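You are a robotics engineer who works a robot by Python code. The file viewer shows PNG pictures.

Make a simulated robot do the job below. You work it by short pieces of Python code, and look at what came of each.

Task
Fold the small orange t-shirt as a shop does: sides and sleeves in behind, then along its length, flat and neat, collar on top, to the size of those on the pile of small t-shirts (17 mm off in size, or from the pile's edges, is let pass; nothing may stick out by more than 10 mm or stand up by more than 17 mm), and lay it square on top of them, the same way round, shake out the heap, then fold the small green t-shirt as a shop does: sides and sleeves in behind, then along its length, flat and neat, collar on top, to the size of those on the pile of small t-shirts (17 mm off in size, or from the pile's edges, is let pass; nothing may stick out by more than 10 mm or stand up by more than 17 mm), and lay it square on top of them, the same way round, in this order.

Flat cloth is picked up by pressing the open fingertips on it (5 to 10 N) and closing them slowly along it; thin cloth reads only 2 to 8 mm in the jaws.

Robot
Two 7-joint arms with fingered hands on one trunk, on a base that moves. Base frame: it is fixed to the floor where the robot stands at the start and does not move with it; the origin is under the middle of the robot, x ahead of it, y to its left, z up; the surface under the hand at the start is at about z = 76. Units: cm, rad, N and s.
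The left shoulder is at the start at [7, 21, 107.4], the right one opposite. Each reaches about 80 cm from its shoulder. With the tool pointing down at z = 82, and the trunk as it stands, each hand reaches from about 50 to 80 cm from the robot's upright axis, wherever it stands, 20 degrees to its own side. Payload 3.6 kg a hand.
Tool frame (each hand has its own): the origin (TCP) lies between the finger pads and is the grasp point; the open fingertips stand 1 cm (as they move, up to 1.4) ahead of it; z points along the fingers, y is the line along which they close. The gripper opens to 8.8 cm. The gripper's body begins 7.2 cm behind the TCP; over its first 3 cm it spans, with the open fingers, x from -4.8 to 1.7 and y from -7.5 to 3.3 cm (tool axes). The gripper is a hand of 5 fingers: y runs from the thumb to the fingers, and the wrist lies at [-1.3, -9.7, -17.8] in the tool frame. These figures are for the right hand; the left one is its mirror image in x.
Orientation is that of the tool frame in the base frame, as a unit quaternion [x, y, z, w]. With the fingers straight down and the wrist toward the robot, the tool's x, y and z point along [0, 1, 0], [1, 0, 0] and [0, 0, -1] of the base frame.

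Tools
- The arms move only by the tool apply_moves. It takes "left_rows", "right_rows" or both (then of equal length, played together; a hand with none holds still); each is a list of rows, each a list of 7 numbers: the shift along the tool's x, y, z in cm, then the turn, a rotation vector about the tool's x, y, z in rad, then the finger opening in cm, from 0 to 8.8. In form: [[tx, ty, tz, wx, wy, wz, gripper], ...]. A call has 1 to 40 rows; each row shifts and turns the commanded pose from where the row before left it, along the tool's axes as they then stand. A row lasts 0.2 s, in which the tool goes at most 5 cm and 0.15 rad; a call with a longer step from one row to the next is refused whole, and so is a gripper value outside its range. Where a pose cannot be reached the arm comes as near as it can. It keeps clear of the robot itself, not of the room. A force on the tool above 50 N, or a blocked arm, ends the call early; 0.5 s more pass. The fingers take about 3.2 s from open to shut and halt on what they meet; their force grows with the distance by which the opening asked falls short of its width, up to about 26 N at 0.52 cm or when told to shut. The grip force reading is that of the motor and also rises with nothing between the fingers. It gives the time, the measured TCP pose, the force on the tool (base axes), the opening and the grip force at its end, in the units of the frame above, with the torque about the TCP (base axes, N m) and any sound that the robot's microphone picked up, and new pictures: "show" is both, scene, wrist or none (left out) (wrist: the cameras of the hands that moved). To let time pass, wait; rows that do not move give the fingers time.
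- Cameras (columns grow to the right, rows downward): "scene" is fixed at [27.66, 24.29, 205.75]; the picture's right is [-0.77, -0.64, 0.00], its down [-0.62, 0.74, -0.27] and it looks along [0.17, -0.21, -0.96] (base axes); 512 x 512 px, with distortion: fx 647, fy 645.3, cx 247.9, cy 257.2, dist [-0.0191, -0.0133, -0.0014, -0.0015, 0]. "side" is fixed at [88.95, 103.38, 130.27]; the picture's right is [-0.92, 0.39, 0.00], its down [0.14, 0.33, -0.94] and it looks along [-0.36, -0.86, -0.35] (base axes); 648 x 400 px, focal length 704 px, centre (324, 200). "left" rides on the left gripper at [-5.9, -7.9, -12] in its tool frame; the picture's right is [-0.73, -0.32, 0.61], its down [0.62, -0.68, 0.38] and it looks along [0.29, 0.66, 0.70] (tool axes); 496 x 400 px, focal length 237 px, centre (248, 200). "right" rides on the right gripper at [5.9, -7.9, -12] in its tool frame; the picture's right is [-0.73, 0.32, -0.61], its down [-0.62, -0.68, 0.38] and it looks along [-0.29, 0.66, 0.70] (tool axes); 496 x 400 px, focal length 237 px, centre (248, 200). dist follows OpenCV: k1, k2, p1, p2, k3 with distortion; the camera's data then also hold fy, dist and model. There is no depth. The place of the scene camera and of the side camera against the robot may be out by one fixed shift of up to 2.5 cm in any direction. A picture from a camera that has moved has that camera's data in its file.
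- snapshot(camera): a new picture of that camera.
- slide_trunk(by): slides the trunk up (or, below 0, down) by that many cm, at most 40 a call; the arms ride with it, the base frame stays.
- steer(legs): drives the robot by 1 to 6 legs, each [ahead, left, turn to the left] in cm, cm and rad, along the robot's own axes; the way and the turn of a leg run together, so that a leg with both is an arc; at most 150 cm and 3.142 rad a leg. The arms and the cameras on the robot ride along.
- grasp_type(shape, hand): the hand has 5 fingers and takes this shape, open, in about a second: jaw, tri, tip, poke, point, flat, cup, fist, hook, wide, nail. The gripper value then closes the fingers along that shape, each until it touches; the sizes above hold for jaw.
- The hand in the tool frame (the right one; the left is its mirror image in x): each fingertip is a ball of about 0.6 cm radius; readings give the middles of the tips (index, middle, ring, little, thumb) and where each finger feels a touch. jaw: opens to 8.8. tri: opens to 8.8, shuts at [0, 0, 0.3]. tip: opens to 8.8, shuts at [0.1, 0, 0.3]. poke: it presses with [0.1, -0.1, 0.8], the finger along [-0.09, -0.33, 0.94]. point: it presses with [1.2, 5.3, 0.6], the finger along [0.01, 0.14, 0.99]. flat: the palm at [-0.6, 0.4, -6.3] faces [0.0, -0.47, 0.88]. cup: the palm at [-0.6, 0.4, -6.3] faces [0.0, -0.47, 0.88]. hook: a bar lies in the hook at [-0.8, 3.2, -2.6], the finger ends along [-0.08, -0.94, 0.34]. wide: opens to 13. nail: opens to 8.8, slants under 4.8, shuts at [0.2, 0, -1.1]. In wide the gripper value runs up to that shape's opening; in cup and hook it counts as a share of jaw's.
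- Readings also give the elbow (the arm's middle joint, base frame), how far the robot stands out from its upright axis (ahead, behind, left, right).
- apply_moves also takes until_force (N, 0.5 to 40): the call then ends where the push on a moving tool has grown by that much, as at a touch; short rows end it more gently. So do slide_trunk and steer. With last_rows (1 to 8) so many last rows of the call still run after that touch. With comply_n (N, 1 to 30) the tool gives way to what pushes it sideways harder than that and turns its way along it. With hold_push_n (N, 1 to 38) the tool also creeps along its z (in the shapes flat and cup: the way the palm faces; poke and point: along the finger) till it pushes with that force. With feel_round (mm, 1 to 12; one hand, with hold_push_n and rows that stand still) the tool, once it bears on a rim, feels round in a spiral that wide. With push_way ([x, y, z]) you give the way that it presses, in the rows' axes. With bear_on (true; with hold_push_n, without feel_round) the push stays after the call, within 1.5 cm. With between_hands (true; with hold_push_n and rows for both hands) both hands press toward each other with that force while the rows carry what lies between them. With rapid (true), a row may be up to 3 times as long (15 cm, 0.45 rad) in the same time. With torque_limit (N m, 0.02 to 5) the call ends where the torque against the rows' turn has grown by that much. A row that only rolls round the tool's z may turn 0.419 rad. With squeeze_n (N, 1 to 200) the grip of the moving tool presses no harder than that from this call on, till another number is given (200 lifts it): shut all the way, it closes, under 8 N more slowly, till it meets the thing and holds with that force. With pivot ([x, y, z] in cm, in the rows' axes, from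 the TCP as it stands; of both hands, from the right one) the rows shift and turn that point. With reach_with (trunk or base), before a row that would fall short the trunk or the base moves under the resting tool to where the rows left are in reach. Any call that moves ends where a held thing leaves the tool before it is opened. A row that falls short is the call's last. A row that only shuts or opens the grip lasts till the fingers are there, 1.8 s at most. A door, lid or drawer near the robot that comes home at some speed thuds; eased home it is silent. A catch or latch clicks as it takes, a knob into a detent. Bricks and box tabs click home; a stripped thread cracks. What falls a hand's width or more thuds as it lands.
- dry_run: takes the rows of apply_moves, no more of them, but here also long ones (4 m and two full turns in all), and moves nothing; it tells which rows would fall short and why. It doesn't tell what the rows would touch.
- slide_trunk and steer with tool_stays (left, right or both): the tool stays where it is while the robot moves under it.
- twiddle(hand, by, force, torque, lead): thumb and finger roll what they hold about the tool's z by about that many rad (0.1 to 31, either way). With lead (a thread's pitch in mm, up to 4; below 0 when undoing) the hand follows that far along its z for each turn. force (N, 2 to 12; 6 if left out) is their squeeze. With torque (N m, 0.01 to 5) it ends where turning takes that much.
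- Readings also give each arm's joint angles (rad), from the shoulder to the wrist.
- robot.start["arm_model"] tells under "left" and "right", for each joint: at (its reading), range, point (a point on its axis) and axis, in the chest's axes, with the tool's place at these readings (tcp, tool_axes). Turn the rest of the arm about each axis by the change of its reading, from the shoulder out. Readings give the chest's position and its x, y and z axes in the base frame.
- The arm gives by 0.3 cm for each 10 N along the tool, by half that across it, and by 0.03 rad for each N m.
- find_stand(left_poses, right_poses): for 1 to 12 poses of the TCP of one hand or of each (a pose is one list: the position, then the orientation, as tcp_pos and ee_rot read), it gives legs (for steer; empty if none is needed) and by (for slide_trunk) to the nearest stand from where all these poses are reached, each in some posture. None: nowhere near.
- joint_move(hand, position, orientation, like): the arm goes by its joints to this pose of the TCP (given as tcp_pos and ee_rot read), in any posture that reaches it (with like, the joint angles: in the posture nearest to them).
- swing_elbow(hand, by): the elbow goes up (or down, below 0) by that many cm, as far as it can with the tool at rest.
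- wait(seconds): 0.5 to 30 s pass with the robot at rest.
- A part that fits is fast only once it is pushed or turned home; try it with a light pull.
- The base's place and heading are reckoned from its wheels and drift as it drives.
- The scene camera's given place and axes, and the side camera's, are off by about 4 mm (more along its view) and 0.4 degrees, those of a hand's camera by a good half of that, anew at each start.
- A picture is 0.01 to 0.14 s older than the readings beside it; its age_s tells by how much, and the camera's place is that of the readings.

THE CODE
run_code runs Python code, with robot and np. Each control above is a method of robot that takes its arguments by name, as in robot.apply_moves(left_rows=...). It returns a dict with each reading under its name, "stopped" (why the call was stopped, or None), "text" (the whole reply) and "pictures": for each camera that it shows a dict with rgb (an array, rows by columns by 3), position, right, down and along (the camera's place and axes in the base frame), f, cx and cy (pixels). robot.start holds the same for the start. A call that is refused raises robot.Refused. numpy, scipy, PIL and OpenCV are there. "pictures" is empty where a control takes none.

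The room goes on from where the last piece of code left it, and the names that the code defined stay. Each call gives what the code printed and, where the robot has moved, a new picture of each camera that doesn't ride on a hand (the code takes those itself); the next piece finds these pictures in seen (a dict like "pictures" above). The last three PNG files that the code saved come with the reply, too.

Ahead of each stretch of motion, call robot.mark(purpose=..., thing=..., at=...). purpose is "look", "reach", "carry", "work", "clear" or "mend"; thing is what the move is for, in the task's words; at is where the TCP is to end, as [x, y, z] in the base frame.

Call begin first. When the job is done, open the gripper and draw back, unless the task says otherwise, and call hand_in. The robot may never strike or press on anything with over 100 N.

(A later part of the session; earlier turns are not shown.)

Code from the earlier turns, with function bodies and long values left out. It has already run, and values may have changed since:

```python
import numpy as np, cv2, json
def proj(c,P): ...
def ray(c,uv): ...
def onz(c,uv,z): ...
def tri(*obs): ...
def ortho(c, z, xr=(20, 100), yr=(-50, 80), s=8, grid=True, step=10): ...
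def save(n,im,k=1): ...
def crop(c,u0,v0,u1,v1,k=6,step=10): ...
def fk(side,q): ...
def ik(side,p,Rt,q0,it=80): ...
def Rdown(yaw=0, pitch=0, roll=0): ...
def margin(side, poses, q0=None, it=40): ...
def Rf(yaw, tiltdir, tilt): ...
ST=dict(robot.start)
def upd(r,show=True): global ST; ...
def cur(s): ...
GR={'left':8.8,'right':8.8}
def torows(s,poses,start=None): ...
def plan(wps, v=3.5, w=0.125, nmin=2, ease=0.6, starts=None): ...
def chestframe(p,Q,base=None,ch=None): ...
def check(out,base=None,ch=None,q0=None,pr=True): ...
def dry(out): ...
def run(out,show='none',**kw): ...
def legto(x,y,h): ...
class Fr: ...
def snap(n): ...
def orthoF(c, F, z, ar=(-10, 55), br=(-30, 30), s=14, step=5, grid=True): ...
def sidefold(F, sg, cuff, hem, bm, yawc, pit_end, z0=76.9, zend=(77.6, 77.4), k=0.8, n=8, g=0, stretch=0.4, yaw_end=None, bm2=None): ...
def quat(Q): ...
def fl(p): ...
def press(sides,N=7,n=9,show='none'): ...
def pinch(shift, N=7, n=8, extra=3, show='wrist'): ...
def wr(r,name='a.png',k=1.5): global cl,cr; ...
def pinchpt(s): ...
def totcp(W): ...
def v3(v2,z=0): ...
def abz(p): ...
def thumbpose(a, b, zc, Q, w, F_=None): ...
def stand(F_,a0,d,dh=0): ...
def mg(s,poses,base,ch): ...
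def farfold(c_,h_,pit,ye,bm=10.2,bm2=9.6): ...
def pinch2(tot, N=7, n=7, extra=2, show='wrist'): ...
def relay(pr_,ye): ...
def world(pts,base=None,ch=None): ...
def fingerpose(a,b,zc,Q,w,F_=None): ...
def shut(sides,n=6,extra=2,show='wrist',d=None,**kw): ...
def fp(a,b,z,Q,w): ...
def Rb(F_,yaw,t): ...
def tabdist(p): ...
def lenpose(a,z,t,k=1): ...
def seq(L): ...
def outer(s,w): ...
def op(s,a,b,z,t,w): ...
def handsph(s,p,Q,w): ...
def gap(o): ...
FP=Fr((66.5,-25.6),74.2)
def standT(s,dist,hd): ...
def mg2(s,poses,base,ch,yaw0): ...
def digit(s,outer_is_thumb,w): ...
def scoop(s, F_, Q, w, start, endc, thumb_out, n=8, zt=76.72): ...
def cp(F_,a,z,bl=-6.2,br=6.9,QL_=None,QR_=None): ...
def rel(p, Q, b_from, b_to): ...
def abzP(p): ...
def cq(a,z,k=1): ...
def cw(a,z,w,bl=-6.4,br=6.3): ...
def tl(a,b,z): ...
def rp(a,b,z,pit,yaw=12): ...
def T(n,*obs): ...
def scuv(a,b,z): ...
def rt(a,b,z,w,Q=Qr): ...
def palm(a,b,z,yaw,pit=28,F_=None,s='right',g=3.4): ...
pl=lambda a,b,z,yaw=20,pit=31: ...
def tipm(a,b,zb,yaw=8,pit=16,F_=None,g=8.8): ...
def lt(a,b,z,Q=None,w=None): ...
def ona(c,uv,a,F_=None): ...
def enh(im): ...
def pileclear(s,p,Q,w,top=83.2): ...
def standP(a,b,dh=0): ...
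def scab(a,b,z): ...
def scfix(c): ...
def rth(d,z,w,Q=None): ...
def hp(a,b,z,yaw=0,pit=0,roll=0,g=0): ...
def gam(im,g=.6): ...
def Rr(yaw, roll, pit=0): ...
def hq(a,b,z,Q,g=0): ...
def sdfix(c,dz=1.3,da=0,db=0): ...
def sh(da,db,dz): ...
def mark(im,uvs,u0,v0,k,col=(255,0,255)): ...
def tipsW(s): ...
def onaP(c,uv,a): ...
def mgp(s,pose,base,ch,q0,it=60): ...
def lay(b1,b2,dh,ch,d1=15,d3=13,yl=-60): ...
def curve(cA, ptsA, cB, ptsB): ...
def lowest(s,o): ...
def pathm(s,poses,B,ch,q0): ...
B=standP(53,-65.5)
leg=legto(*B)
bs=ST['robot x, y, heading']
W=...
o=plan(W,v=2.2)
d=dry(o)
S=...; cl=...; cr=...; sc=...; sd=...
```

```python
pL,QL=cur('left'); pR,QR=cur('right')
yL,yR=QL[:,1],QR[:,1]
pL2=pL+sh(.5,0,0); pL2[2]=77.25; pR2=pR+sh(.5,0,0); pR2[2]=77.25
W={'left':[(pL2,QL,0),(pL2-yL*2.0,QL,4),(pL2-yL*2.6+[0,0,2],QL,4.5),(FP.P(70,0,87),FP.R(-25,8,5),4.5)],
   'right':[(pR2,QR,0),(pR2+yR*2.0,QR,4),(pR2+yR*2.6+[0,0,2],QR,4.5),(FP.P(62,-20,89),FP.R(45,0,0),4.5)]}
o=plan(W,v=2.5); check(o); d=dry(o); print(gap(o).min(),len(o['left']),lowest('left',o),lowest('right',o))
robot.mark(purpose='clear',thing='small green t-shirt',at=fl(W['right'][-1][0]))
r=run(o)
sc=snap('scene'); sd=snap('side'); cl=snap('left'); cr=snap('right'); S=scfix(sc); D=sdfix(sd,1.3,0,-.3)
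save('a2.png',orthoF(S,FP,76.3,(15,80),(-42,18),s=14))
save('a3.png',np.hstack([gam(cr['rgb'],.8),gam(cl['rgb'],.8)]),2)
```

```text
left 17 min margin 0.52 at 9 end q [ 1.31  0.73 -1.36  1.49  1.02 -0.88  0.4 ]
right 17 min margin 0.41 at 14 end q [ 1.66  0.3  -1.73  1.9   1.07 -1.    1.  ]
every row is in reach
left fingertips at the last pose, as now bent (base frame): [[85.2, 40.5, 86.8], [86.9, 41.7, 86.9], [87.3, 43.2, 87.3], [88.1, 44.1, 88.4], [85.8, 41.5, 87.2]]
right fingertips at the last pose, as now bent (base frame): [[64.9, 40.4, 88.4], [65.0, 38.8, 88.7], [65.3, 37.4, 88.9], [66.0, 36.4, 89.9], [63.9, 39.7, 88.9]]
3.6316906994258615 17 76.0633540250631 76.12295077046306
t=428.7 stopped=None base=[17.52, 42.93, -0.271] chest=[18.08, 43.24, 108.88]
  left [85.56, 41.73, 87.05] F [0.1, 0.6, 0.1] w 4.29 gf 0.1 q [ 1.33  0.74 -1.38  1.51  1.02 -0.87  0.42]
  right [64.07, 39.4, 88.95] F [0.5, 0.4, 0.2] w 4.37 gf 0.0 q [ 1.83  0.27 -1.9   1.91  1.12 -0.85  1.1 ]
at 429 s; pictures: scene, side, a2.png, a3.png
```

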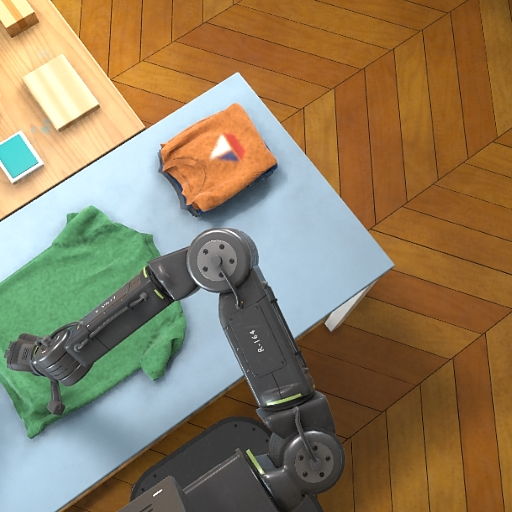

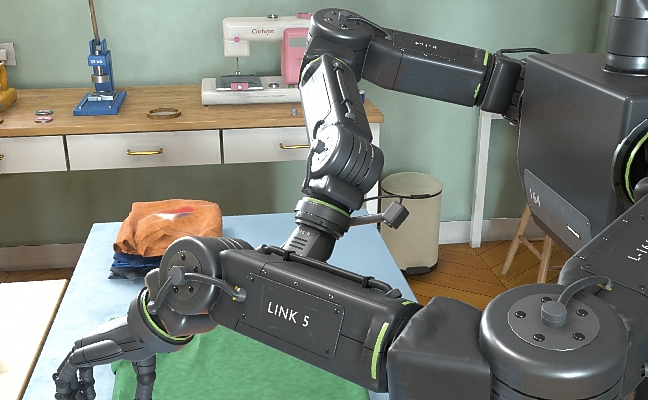

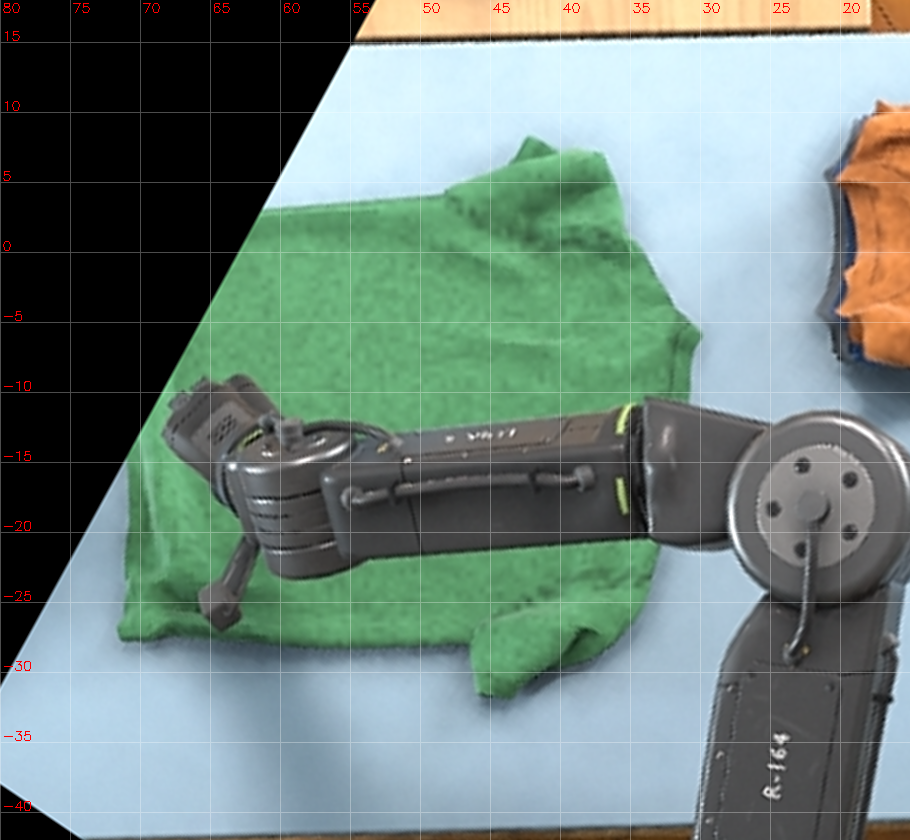

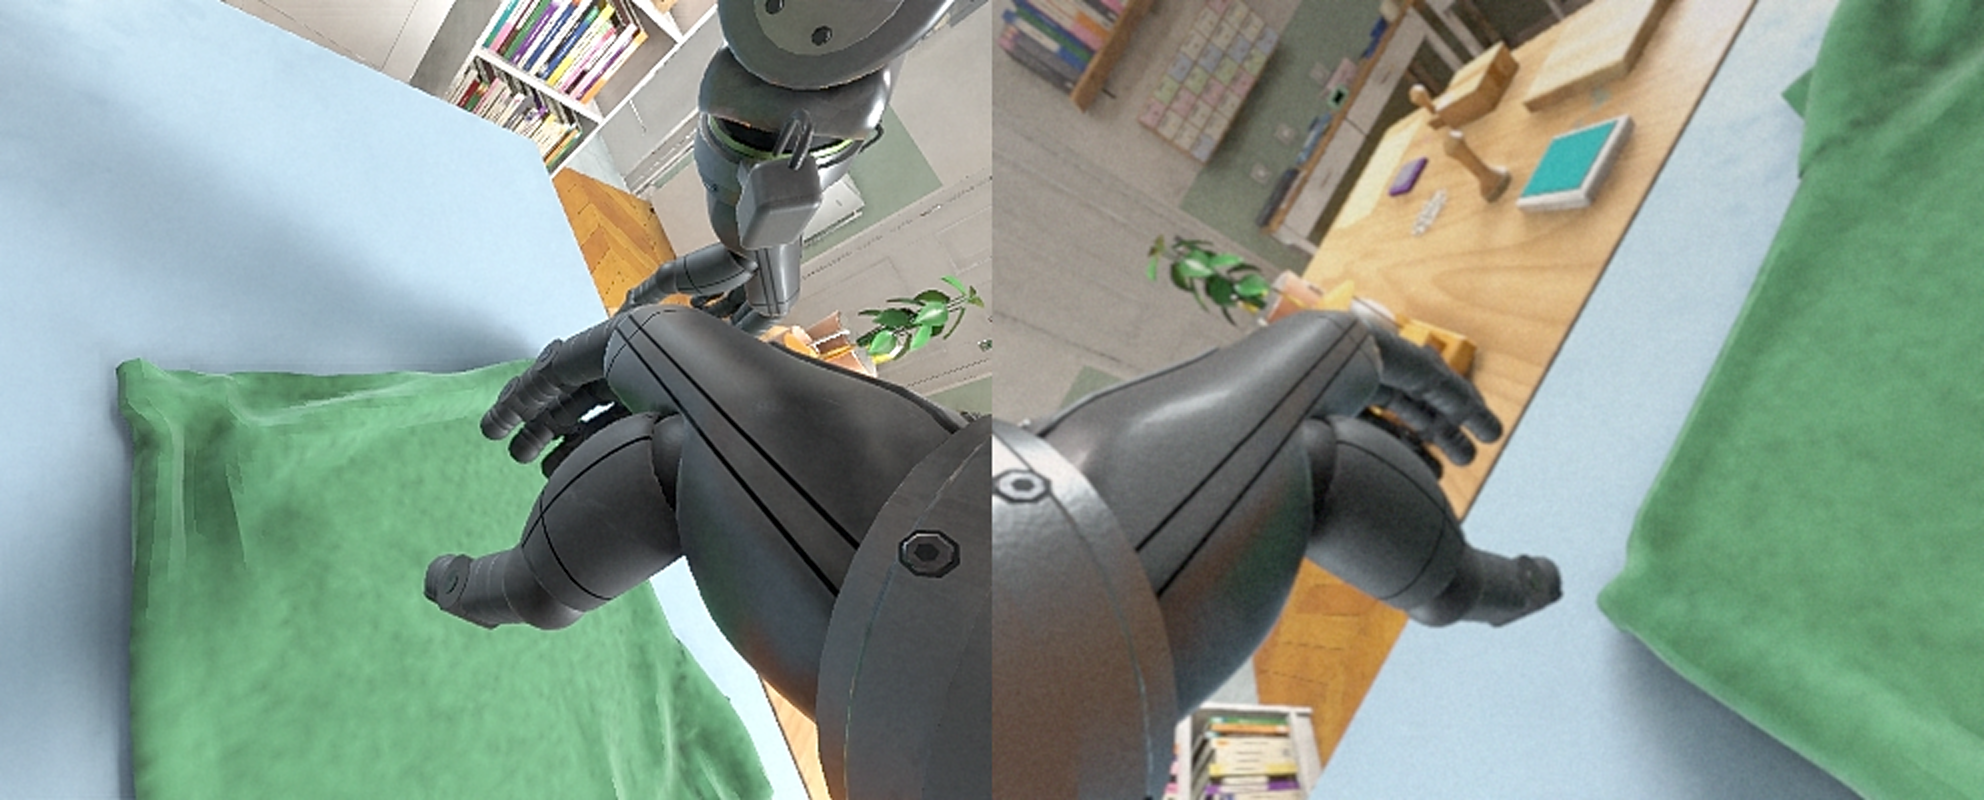

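```python
save('a1.png',crop(enh(cr['rgb']),40,160,290,300,k=5,step=20))
save('a2.png',crop(enh(cl['rgb']),280,220,496,400,k=5,step=20))
save('a3.png',np.hstack([orthoF(cr,FP,76.5,(55,77),(-31,6),s=22),orthoF(cl,FP,76.5,(55,77),(-31,6),s=22)]))
print(abzP(np.array(cr['position'])),abzP(np.array(cl['position'])))
```

```text
[ 60.44 -29.88 101.07] [ 67.74 -11.45  97.32]
at 429 s; pictures: a1.png, a2.png, a3.png
```

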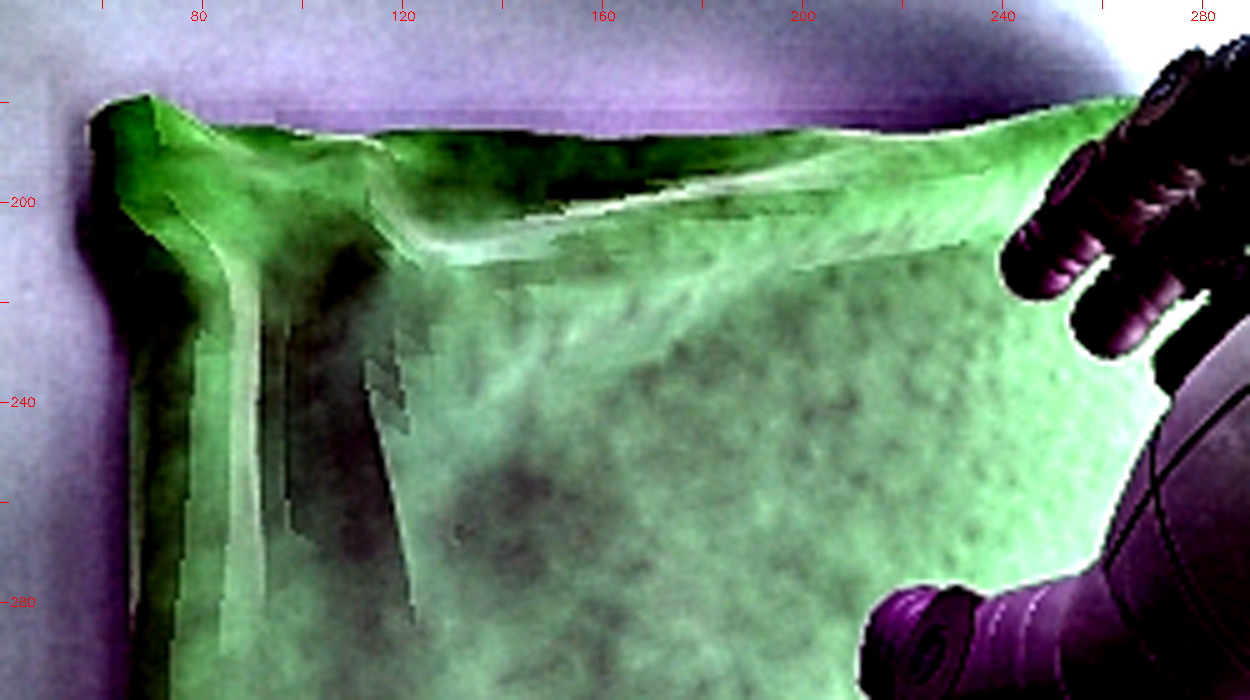

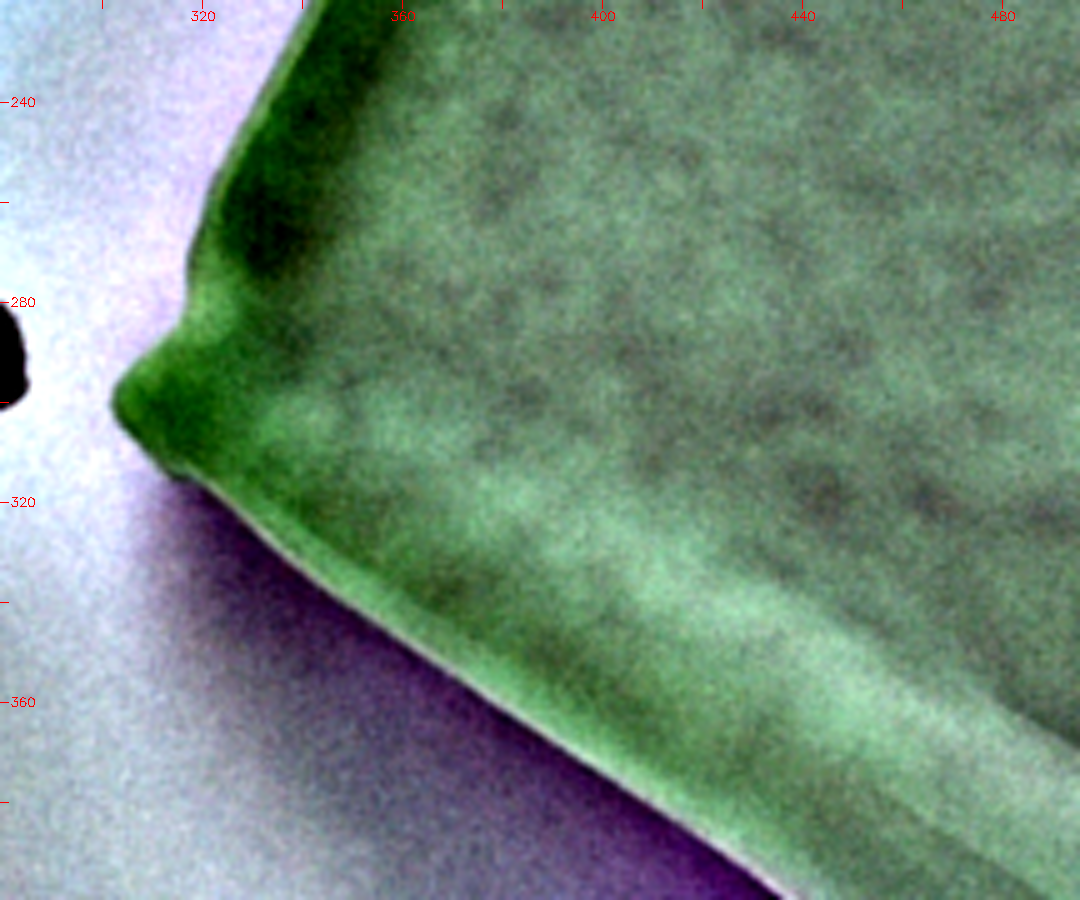

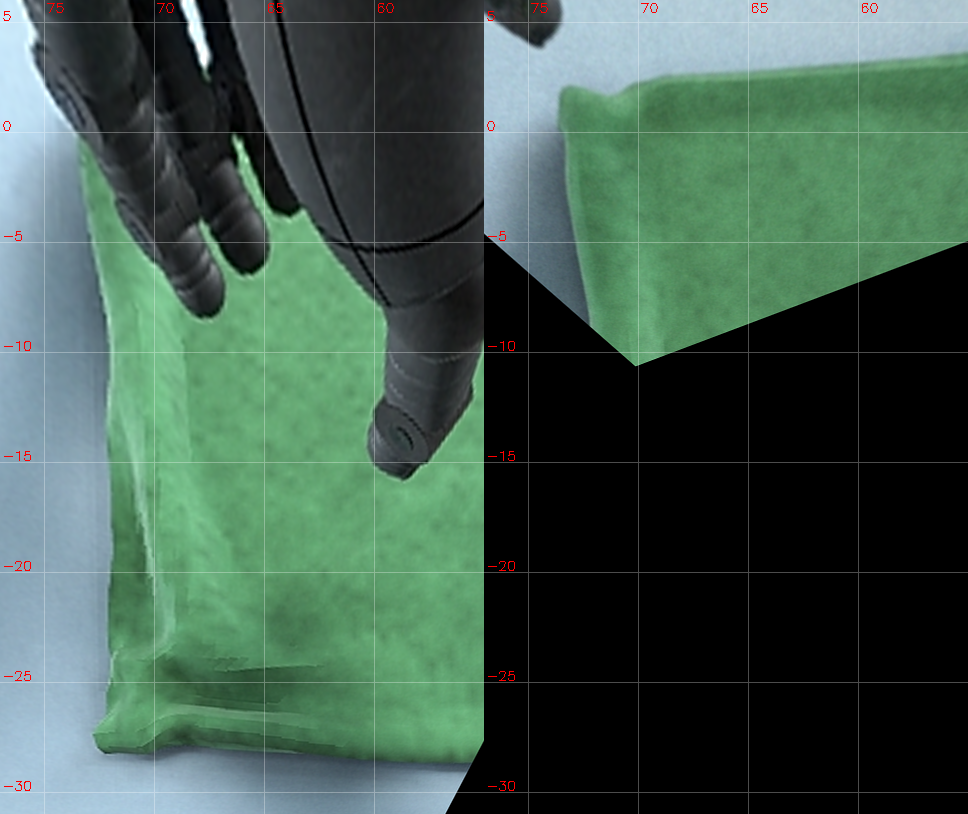

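```python
W={'left':[(FP.P(70.3,-.5,88),FP.R(-15,6,3),4.5),(FP.P(70.5,-1,91),FP.R(-5,5,0),4.5)],
   'right':[(FP.P(50,-10,93),FP.R(30,5,0),4.5),(FP.P(41,2,95),FP.R(15,12,0),4.5)]}
o=plan(W,v=3.2); check(o); d=dry(o); print(gap(o).min(),len(o['left']))
robot.mark(purpose='reach',thing='small green t-shirt',at=fl(FP.P(41,2,86.5)))
r=run(o)
r=upd(robot.slide_trunk(by=-8.5))
sc=snap('scene'); sd=snap('side'); cl=snap('left'); cr=snap('right'); S=scfix(sc); D=sdfix(sd,1.3,0,-.3)
save('a2.png',orthoF(S,FP,76.3,(15,80),(-42,18),s=14))
save('a3.png',np.hstack([gam(cr['rgb'],.8),gam(cl['rgb'],.8)]),2)
```

```text
left 12 min margin 0.40 at 11 end q [ 1.58  0.73 -1.63  1.56  1.02 -1.01  0.91]
right 12 min margin 0.46 at 4 end q [ 1.63  0.62 -1.61  1.47  1.05 -0.89  0.8 ]
every row is in reach
left fingertips at the last pose, as now bent (base frame): [[87.2, 41.0, 90.9], [87.7, 42.3, 90.9], [88.1, 43.6, 91.2], [88.6, 44.7, 92.2], [82.0, 43.5, 90.4]]
right fingertips at the last pose, as now bent (base frame): [[82.3, 13.7, 95.2], [82.3, 12.3, 95.2], [82.3, 10.9, 95.5], [82.3, 9.6, 96.5], [76.7, 13.3, 94.1]]
3.820089818529088 12
t=431.9 stopped=None base=[17.52, 42.93, -0.271] chest=[18.08, 43.16, 108.9]
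  left [84.72, 42.48, 91.01] F [-0.7, 0.2, -0.3] w 4.29 gf 0.0 q [ 1.39  0.73 -1.33  1.58  0.91 -1.16  0.83]
  right [79.5, 13.17, 94.89] F [-0.2, 0.2, 0.0] w 4.37 gf 0.0 q [ 1.83  0.59 -1.92  1.47  1.17 -0.73  0.9 ]
t=433.8 stopped=None base=[17.52, 42.93, -0.271] chest=[18.05, 43.17, 100.55]
  left [84.69, 42.48, 82.49] F [-0.5, 0.5, 0.1] w 4.29 gf 0.1 q [ 1.4   0.73 -1.35  1.58  0.92 -1.15  0.83]
  right [79.45, 13.2, 86.42] F [0.5, -0.1, 0.2] w 4.37 gf 0.2 q [ 1.85  0.58 -1.96  1.47  1.18 -0.71  0.92]
at 434 s; pictures: scene, side, a2.png, a3.png
```

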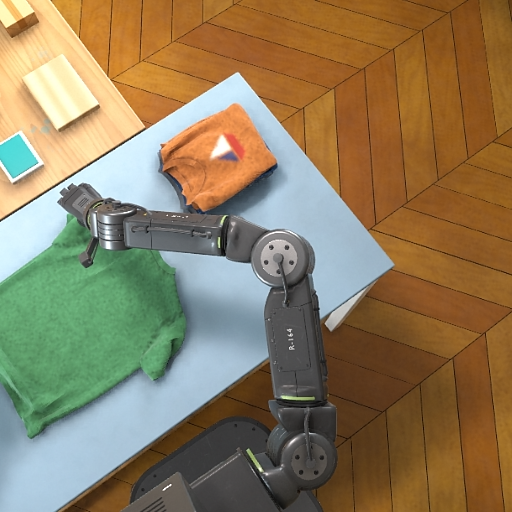

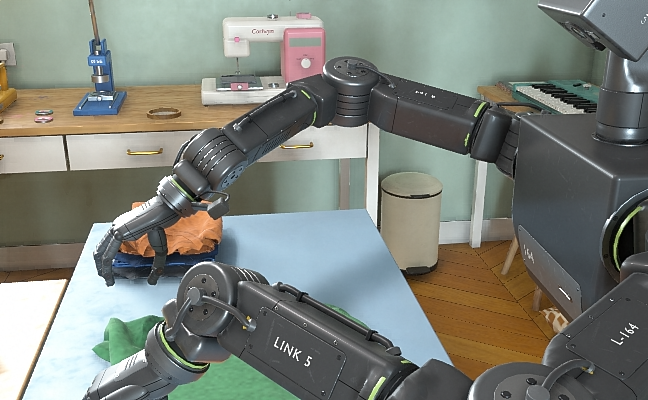

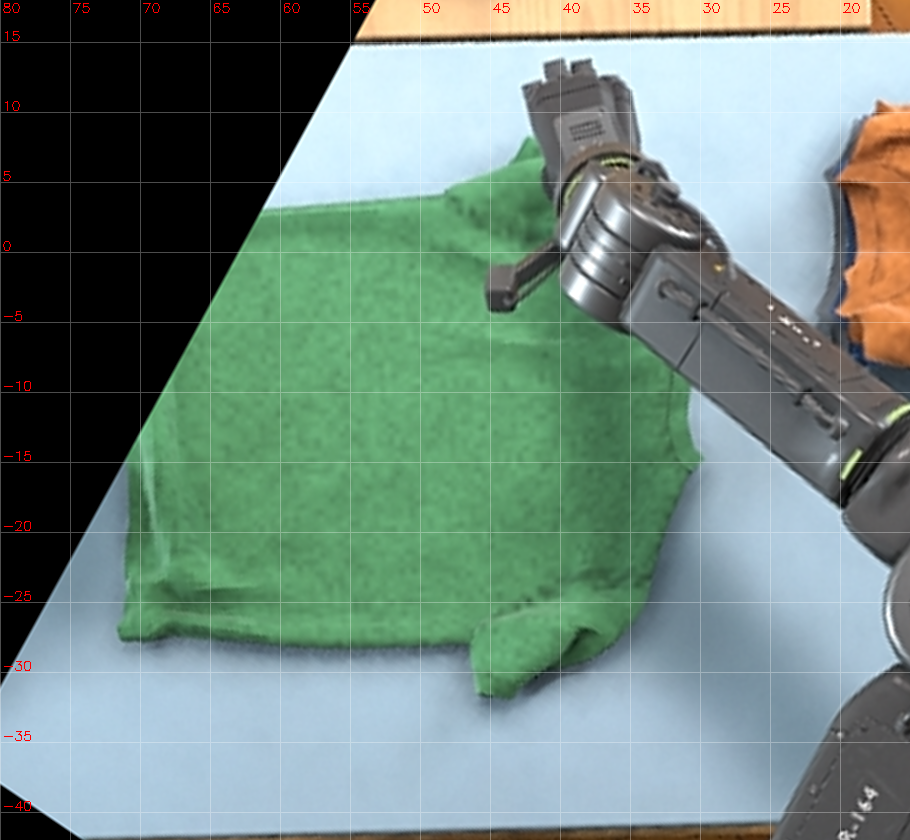

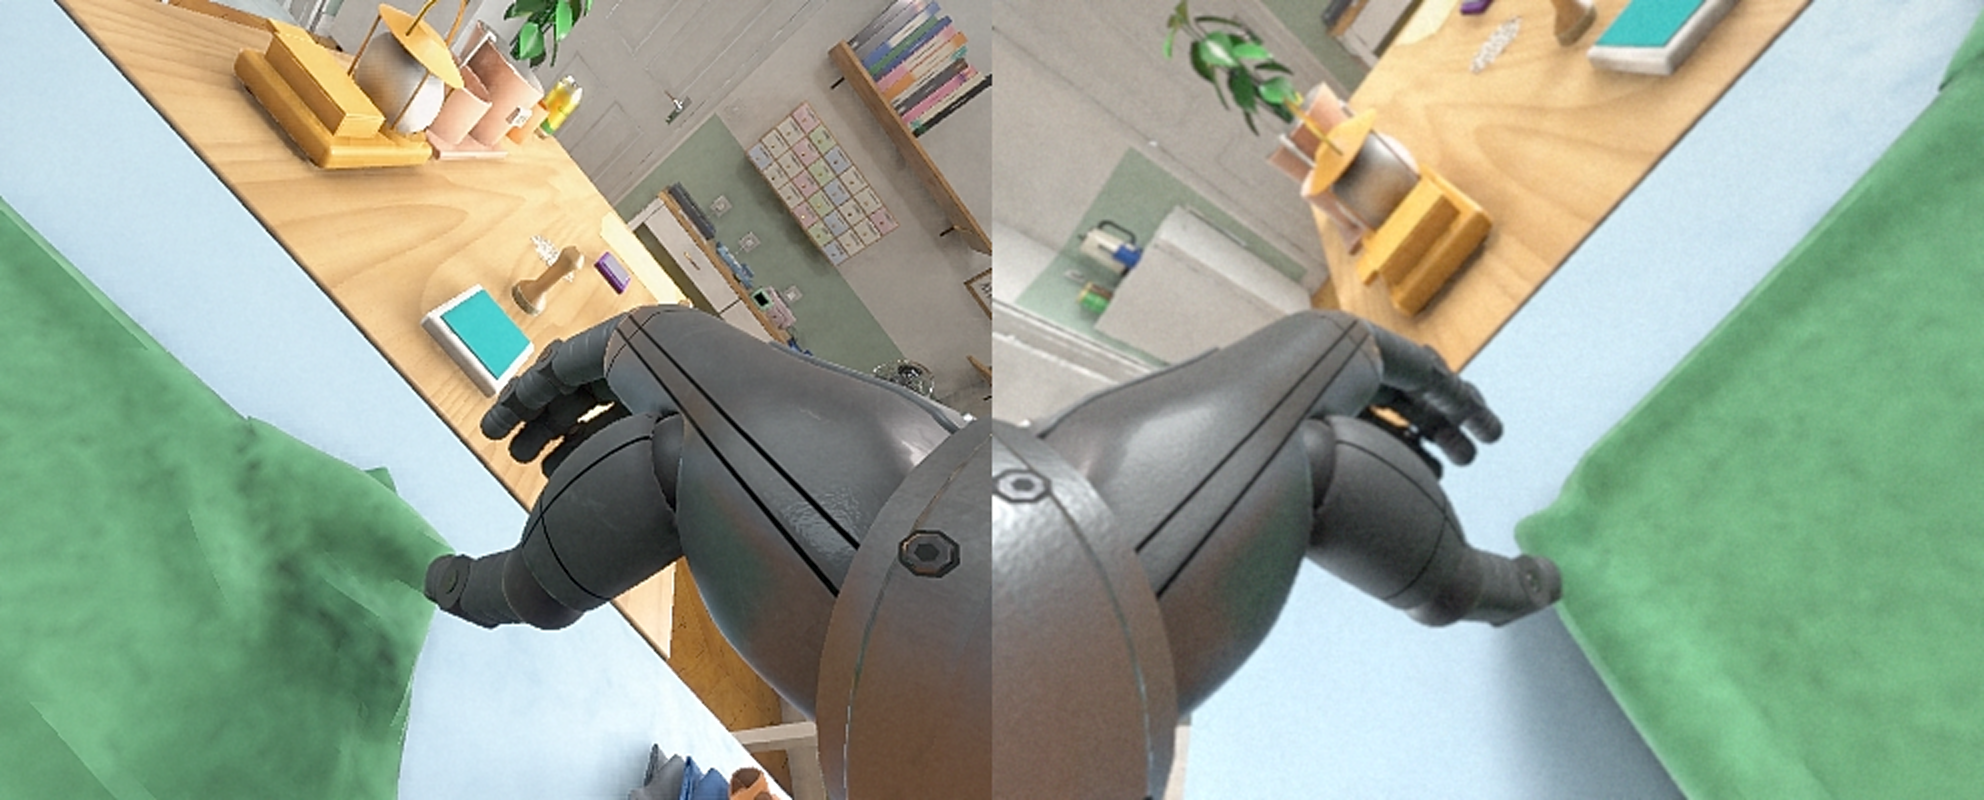

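```python
m=np.mean([snap('side')['rgb'].astype(float) for _ in range(3)],0).astype(np.uint8)
save('a1.png',crop(gam(m,.8),85,305,175,375,k=11))
save('a2.png',crop(gam(cr['rgb'],.8),90,180,250,380,k=5,step=20))
ms=np.mean([snap('scene')['rgb'].astype(float) for _ in range(3)],0).astype(np.uint8)
save('a3.png',crop(gam(ms,.8),120,300,200,395,k=10))
T('tip',(D,(93,348)),(cr,(193,233)))
T('top fold',(D,(108,318)),(S,(93,206)))
print(proj(S,tipsW('right')).round(1),proj(D,tipsW('right')).round(1))
```

```text
tip [43.19  7.45 77.87] [0.14 0.14]
top fold [36.77  6.02 78.71] [0.47 0.47]
[[ 63.2 210.1]
 [ 68.1 205.3]
 [ 72.9 199.3]
 [ 76.2 193. ]
 [ 86.3 227.8]] [[110.3 286.4]
 [109.2 282.5]
 [107.6 276. ]
 [106.3 265.5]
 [151.9 284.8]]
at 434 s; pictures: a1.png, a2.png, a3.png
```

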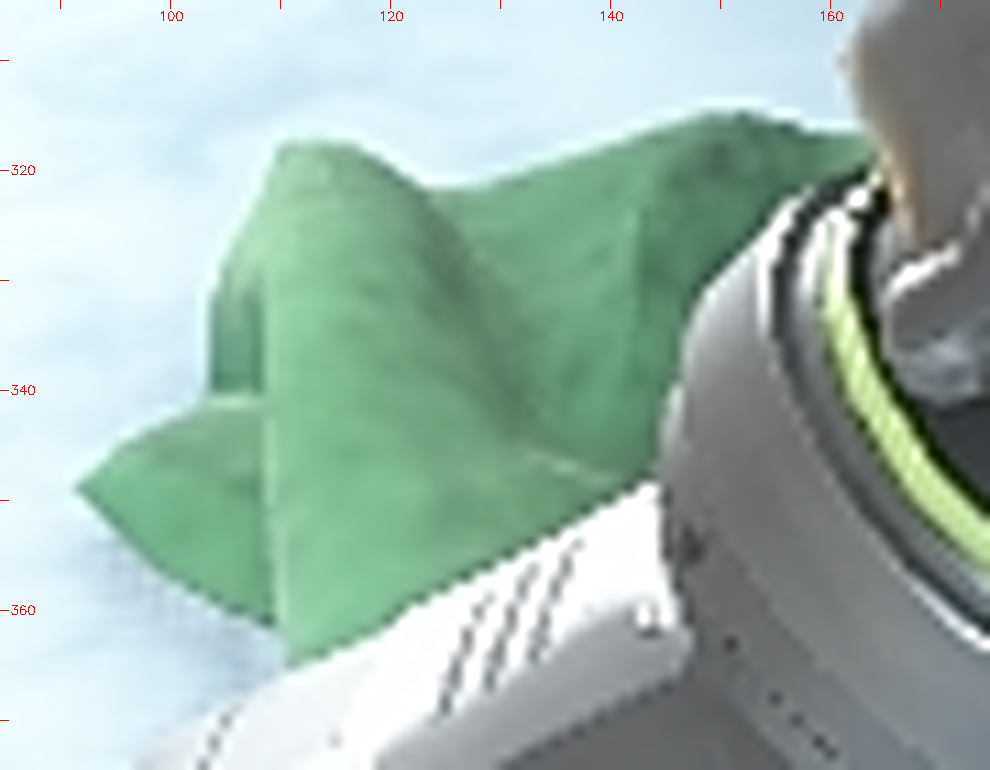

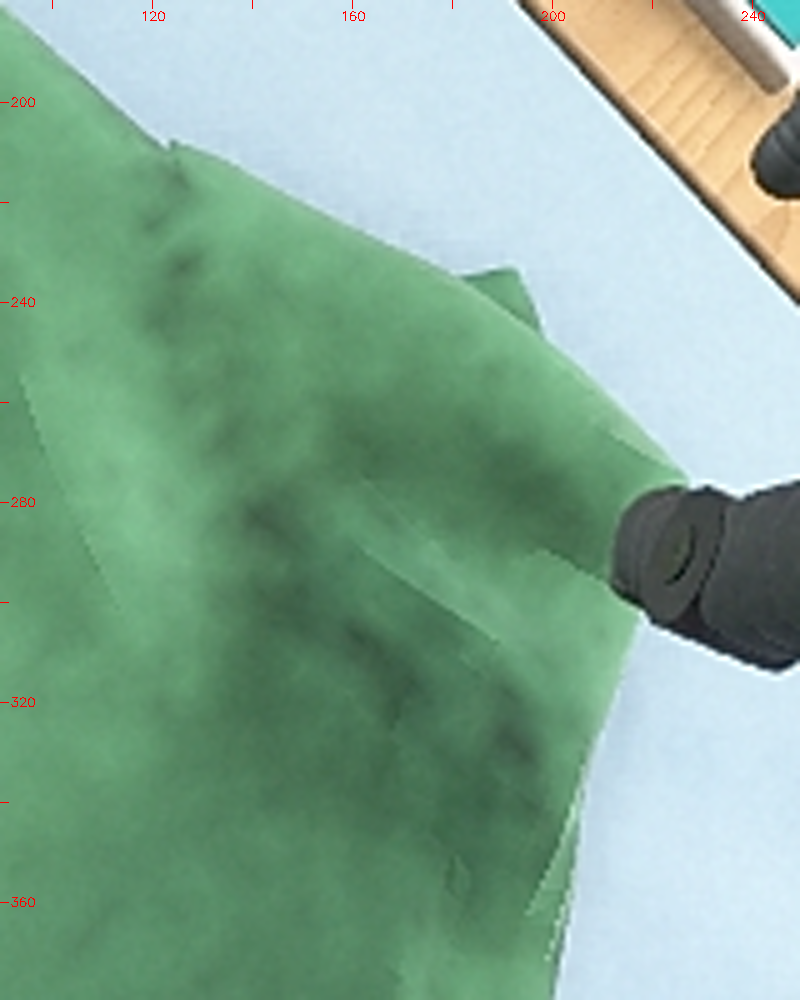

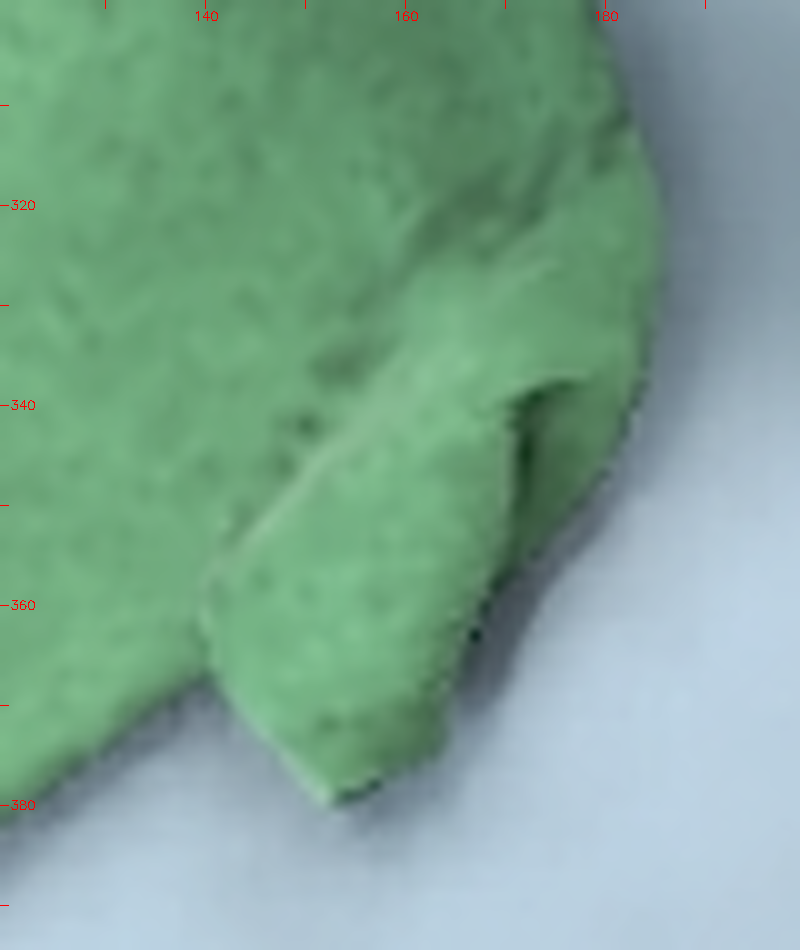

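```python
qR0=ST['right_joint angles']; qL0=ST['left_joint angles']; B=ST['robot x, y, heading']; ch=ST['chest position'][2]
PK=np.array([.1,-.1,.8])
def pk(a,b,z,yaw,pit,roll=0,g=4.5,s='right'):
    Q=FP.R(yaw,pit,roll); return (FP.P(a,b,z)-Q@(PK*[1 if s=='right' else -1,1,1]),Q,g)
for pit in (20,25,30): print('poke',pit,[round(mgp('right',pk(42.5,b_,76.2,5,pit),B,ch,qR0)[0],2) for b_ in (7,10,12,13)])
for yaw,pit,roll in ((0,0,0),(20,0,0),(20,6,0),(20,6,-15),(10,8,0),(25,8,-20)):
    print(yaw,pit,roll,[round(mgp('right',(FP.P(42,b_,77.1),FP.R(yaw,pit,roll)),B,ch,qR0)[0],2) for b_ in (6,7,8,9,10,11)])
for yaw,pit in ((0,0),(-10,0)): print('L',[round(mgp('left',(FP.P(70.5,b_,77.1),FP.R(yaw,pit)),B,ch,qL0)[0],2) for b_ in (-1,1)])
```

```text
poke 20 [np.float64(0.65), np.float64(0.74), np.float64(0.68), np.float64(0.63)]
poke 25 [np.float64(0.65), np.float64(0.75), np.float64(0.72), np.float64(0.68)]
poke 30 [np.float64(0.65), np.float64(0.75), np.float64(0.75), np.float64(0.71)]
0 0 0 [np.float64(0.47), np.float64(0.49), np.float64(0.51), np.float64(0.52), np.float64(0.37), np.float64(-0.58)]
20 0 0 [np.float64(0.6), np.float64(0.6), np.float64(0.61), np.float64(0.47), np.float64(-0.24), np.float64(-1.13)]
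20 6 0 [np.float64(0.7), np.float64(0.71), np.float64(0.72), np.float64(0.68), np.float64(0.59), np.float64(0.38)]
20 6 -15 [np.float64(0.55), np.float64(0.57), np.float64(0.59), np.float64(0.62), np.float64(0.6), np.float64(0.54)]
10 8 0 [np.float64(0.63), np.float64(0.65), np.float64(0.67), np.float64(0.69), np.float64(0.66), np.float64(0.59)]
25 8 -20 [np.float64(0.57), np.float64(0.59), np.float64(0.62), np.float64(0.65), np.float64(0.65), np.float64(0.6)]
L [np.float64(0.39), np.float64(0.4)]
L [np.float64(0.43), np.float64(0.44)]
at 434 s; pictures: none, as the robot has not moved
```

```python
robot.mark(purpose='reach',thing='small green t-shirt',at=fl(FP.P(42.8,6.8,77)))
r=upd(robot.grasp_type(shape='poke',hand='right')); GR['right']=8.8; print(ST['right_fingertips'])
o=plan({'right':[pk(42.3,6.2,82.5,8,18,g=8.8),pk(42.8,6.9,79.0,6,20,g=8.8)]},v=2); dry(o)
r=run(o)
sc=snap('scene'); sd=snap('side'); cr=snap('right'); S=scfix(sc); D=sdfix(sd,1.3,0,-.3)
print([abzP(t).round(1).tolist() for t in tipsW('right')])
save('a1.png',crop(sd,75,270,185,375,k=9)); save('a2.png',crop(gam(cr['rgb'],.8),130,150,330,350,k=5,step=20)); save('a3.png',crop(sc,40,170,130,260,k=9))
```

```text
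t=435.4 stopped=None base=[17.52, 42.93, -0.271] chest=[18.05, 43.17, 100.55]
  left [84.68, 42.48, 82.46] F [-0.4, 0.4, 0.1] w 4.29 gf 0.1 q [ 1.4   0.73 -1.35  1.58  0.92 -1.15  0.83]
  right [79.45, 13.2, 86.4] F [0.1, 0.1, 0.4] w 0.0 gf 0.1 q [ 1.85  0.58 -1.96  1.48  1.18 -0.71  0.92]
[[0.09, 0.42, 0.47], [-0.69, -0.32, -3.59], [-2.12, -0.62, -4.42], [-3.37, -0.73, -4.63], [0.96, 0.15, -3.24]]
every row is in reach
right fingertips at the last pose, as now bent (base frame): [[85.2, 13.6, 79.6], [83.0, 13.2, 83.1], [82.3, 11.9, 83.8], [81.8, 10.8, 84.0], [83.7, 14.8, 82.8]]
t=437.4 stopped=None base=[17.52, 42.93, -0.271] chest=[18.07, 43.18, 100.55]
  left [84.69, 42.5, 82.45] F [-0.4, 0.5, 0.1] w 4.29 gf 0.0 q [ 1.4   0.73 -1.35  1.58  0.91 -1.15  0.83]
  right [84.65, 13.6, 79.82] F [0.0, 0.7, -0.2] w 0.0 gf 0.1 q [ 1.63  0.43 -1.92  1.29  0.69 -0.7   1.34]
[[42.9, 6.9, 79.6], [41.9, 5.2, 83.4], [40.3, 4.9, 84.0], [39.3, 4.6, 84.5], [43.0, 5.3, 83.0]]
at 437 s; pictures: scene, side, a1.png, a2.png, a3.png
```

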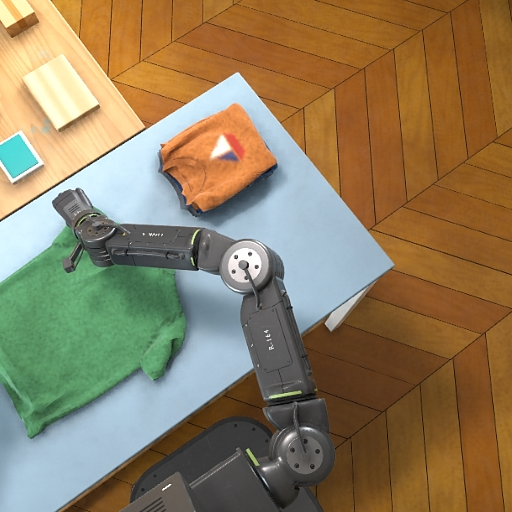

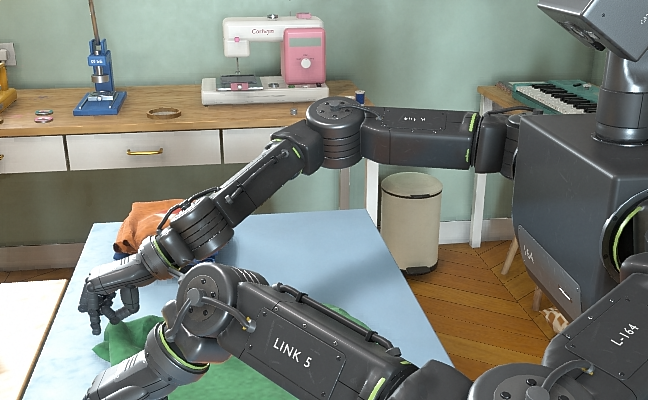

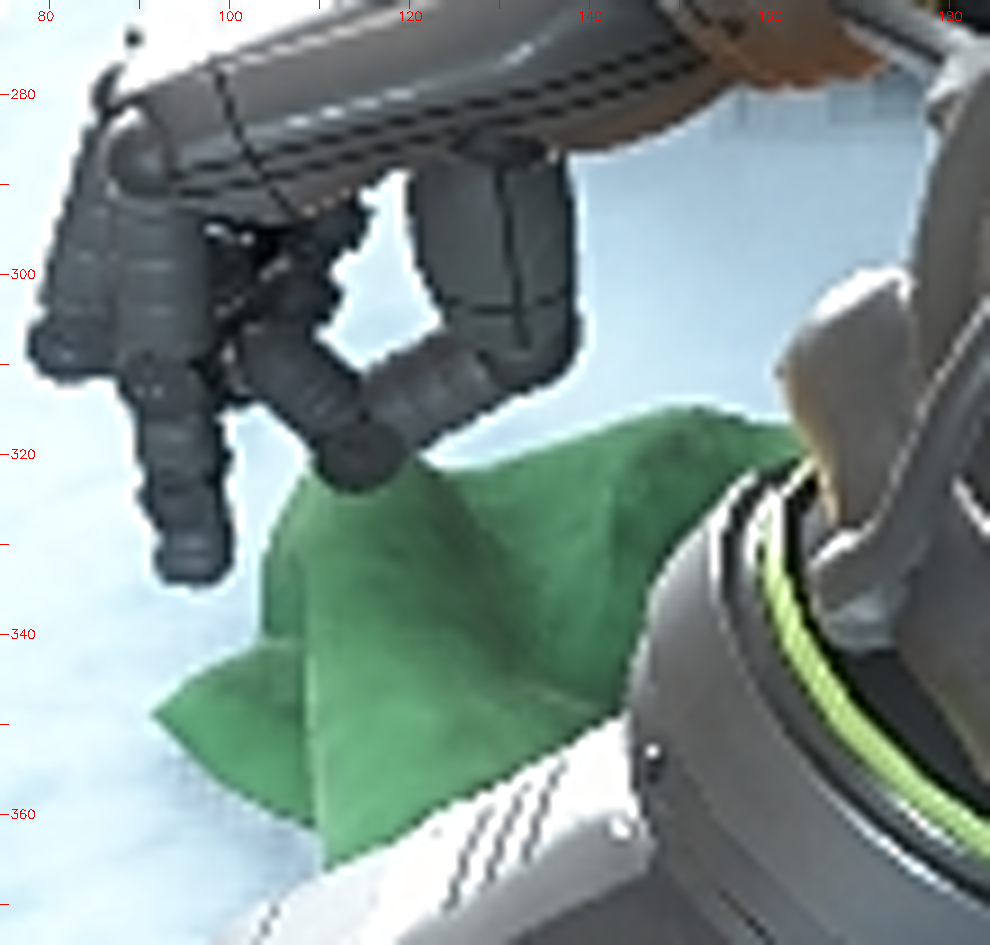

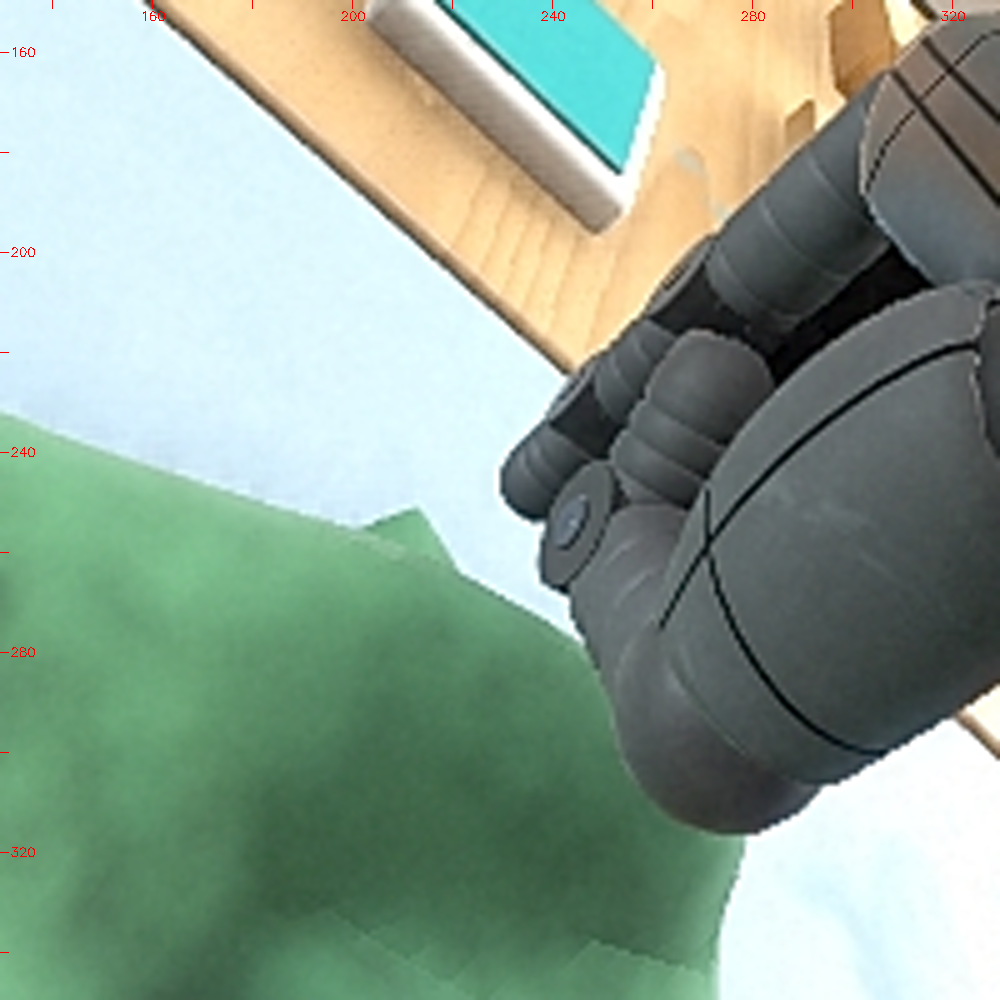

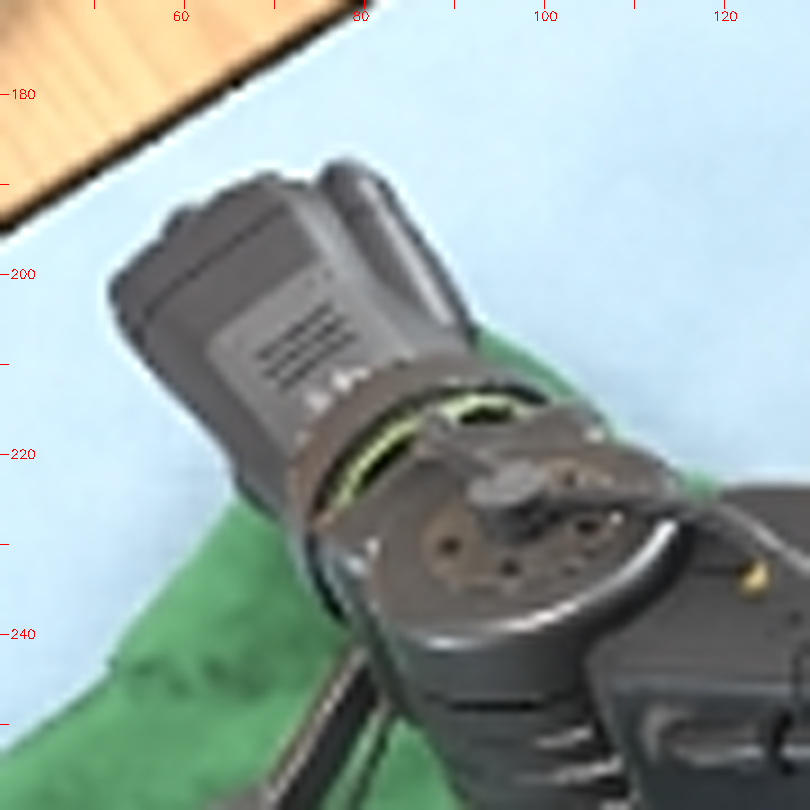

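```python
tp=T('tip',(D,(92,349)),(cr,(213,251)))
o=plan({'right':[pk(42.9,6.6,77.6,6,14,g=8.8),pk(42.9,6.6,76.5,6,12,g=8.8)]},v=1.0,ease=0); 
r=run(o)
r=upd(robot.apply_moves(right_rows=[[0,0,0,0,0,0,8.8]]*4,hold_push_n=3,show='none'))
print([abzP(t).round(2).tolist() for t in tipsW('right')][:1])
sd=snap('side'); save('a1.png',crop(sd,70,280,180,385,k=8))
```

```text
tip [43.28  7.57 77.66] [0.23 0.23]
t=438.7 stopped=None base=[17.52, 42.93, -0.271] chest=[18.07, 43.18, 100.32]
  left [84.68, 42.5, 82.45] F [-0.6, 0.6, 0.3] w 4.29 gf 0.0 q [ 1.4   0.73 -1.34  1.58  0.92 -1.16  0.83]
  right [84.48, 13.81, 77.3] F [0.4, 0.4, -0.1] w 0.0 gf 0.0 q [ 1.64  0.36 -1.98  1.16  0.98 -0.67  1.14]
t=439.7 stopped=None base=[17.53, 42.93, -0.271] chest=[18.06, 43.19, 100.33]
  left [84.68, 42.51, 82.46] F [-0.4, 0.4, 0.3] w 4.29 gf 0.1 q [ 1.4   0.73 -1.34  1.58  0.92 -1.16  0.83]
  right [84.39, 13.79, 76.99] F [0.4, 0.1, 2.4] w 0.0 gf 0.0 q [ 1.64  0.37 -1.98  1.17  0.97 -0.67  1.15]
[[43.05, 6.61, 76.74]]
at 440 s; pictures: scene, side, a1.png
```

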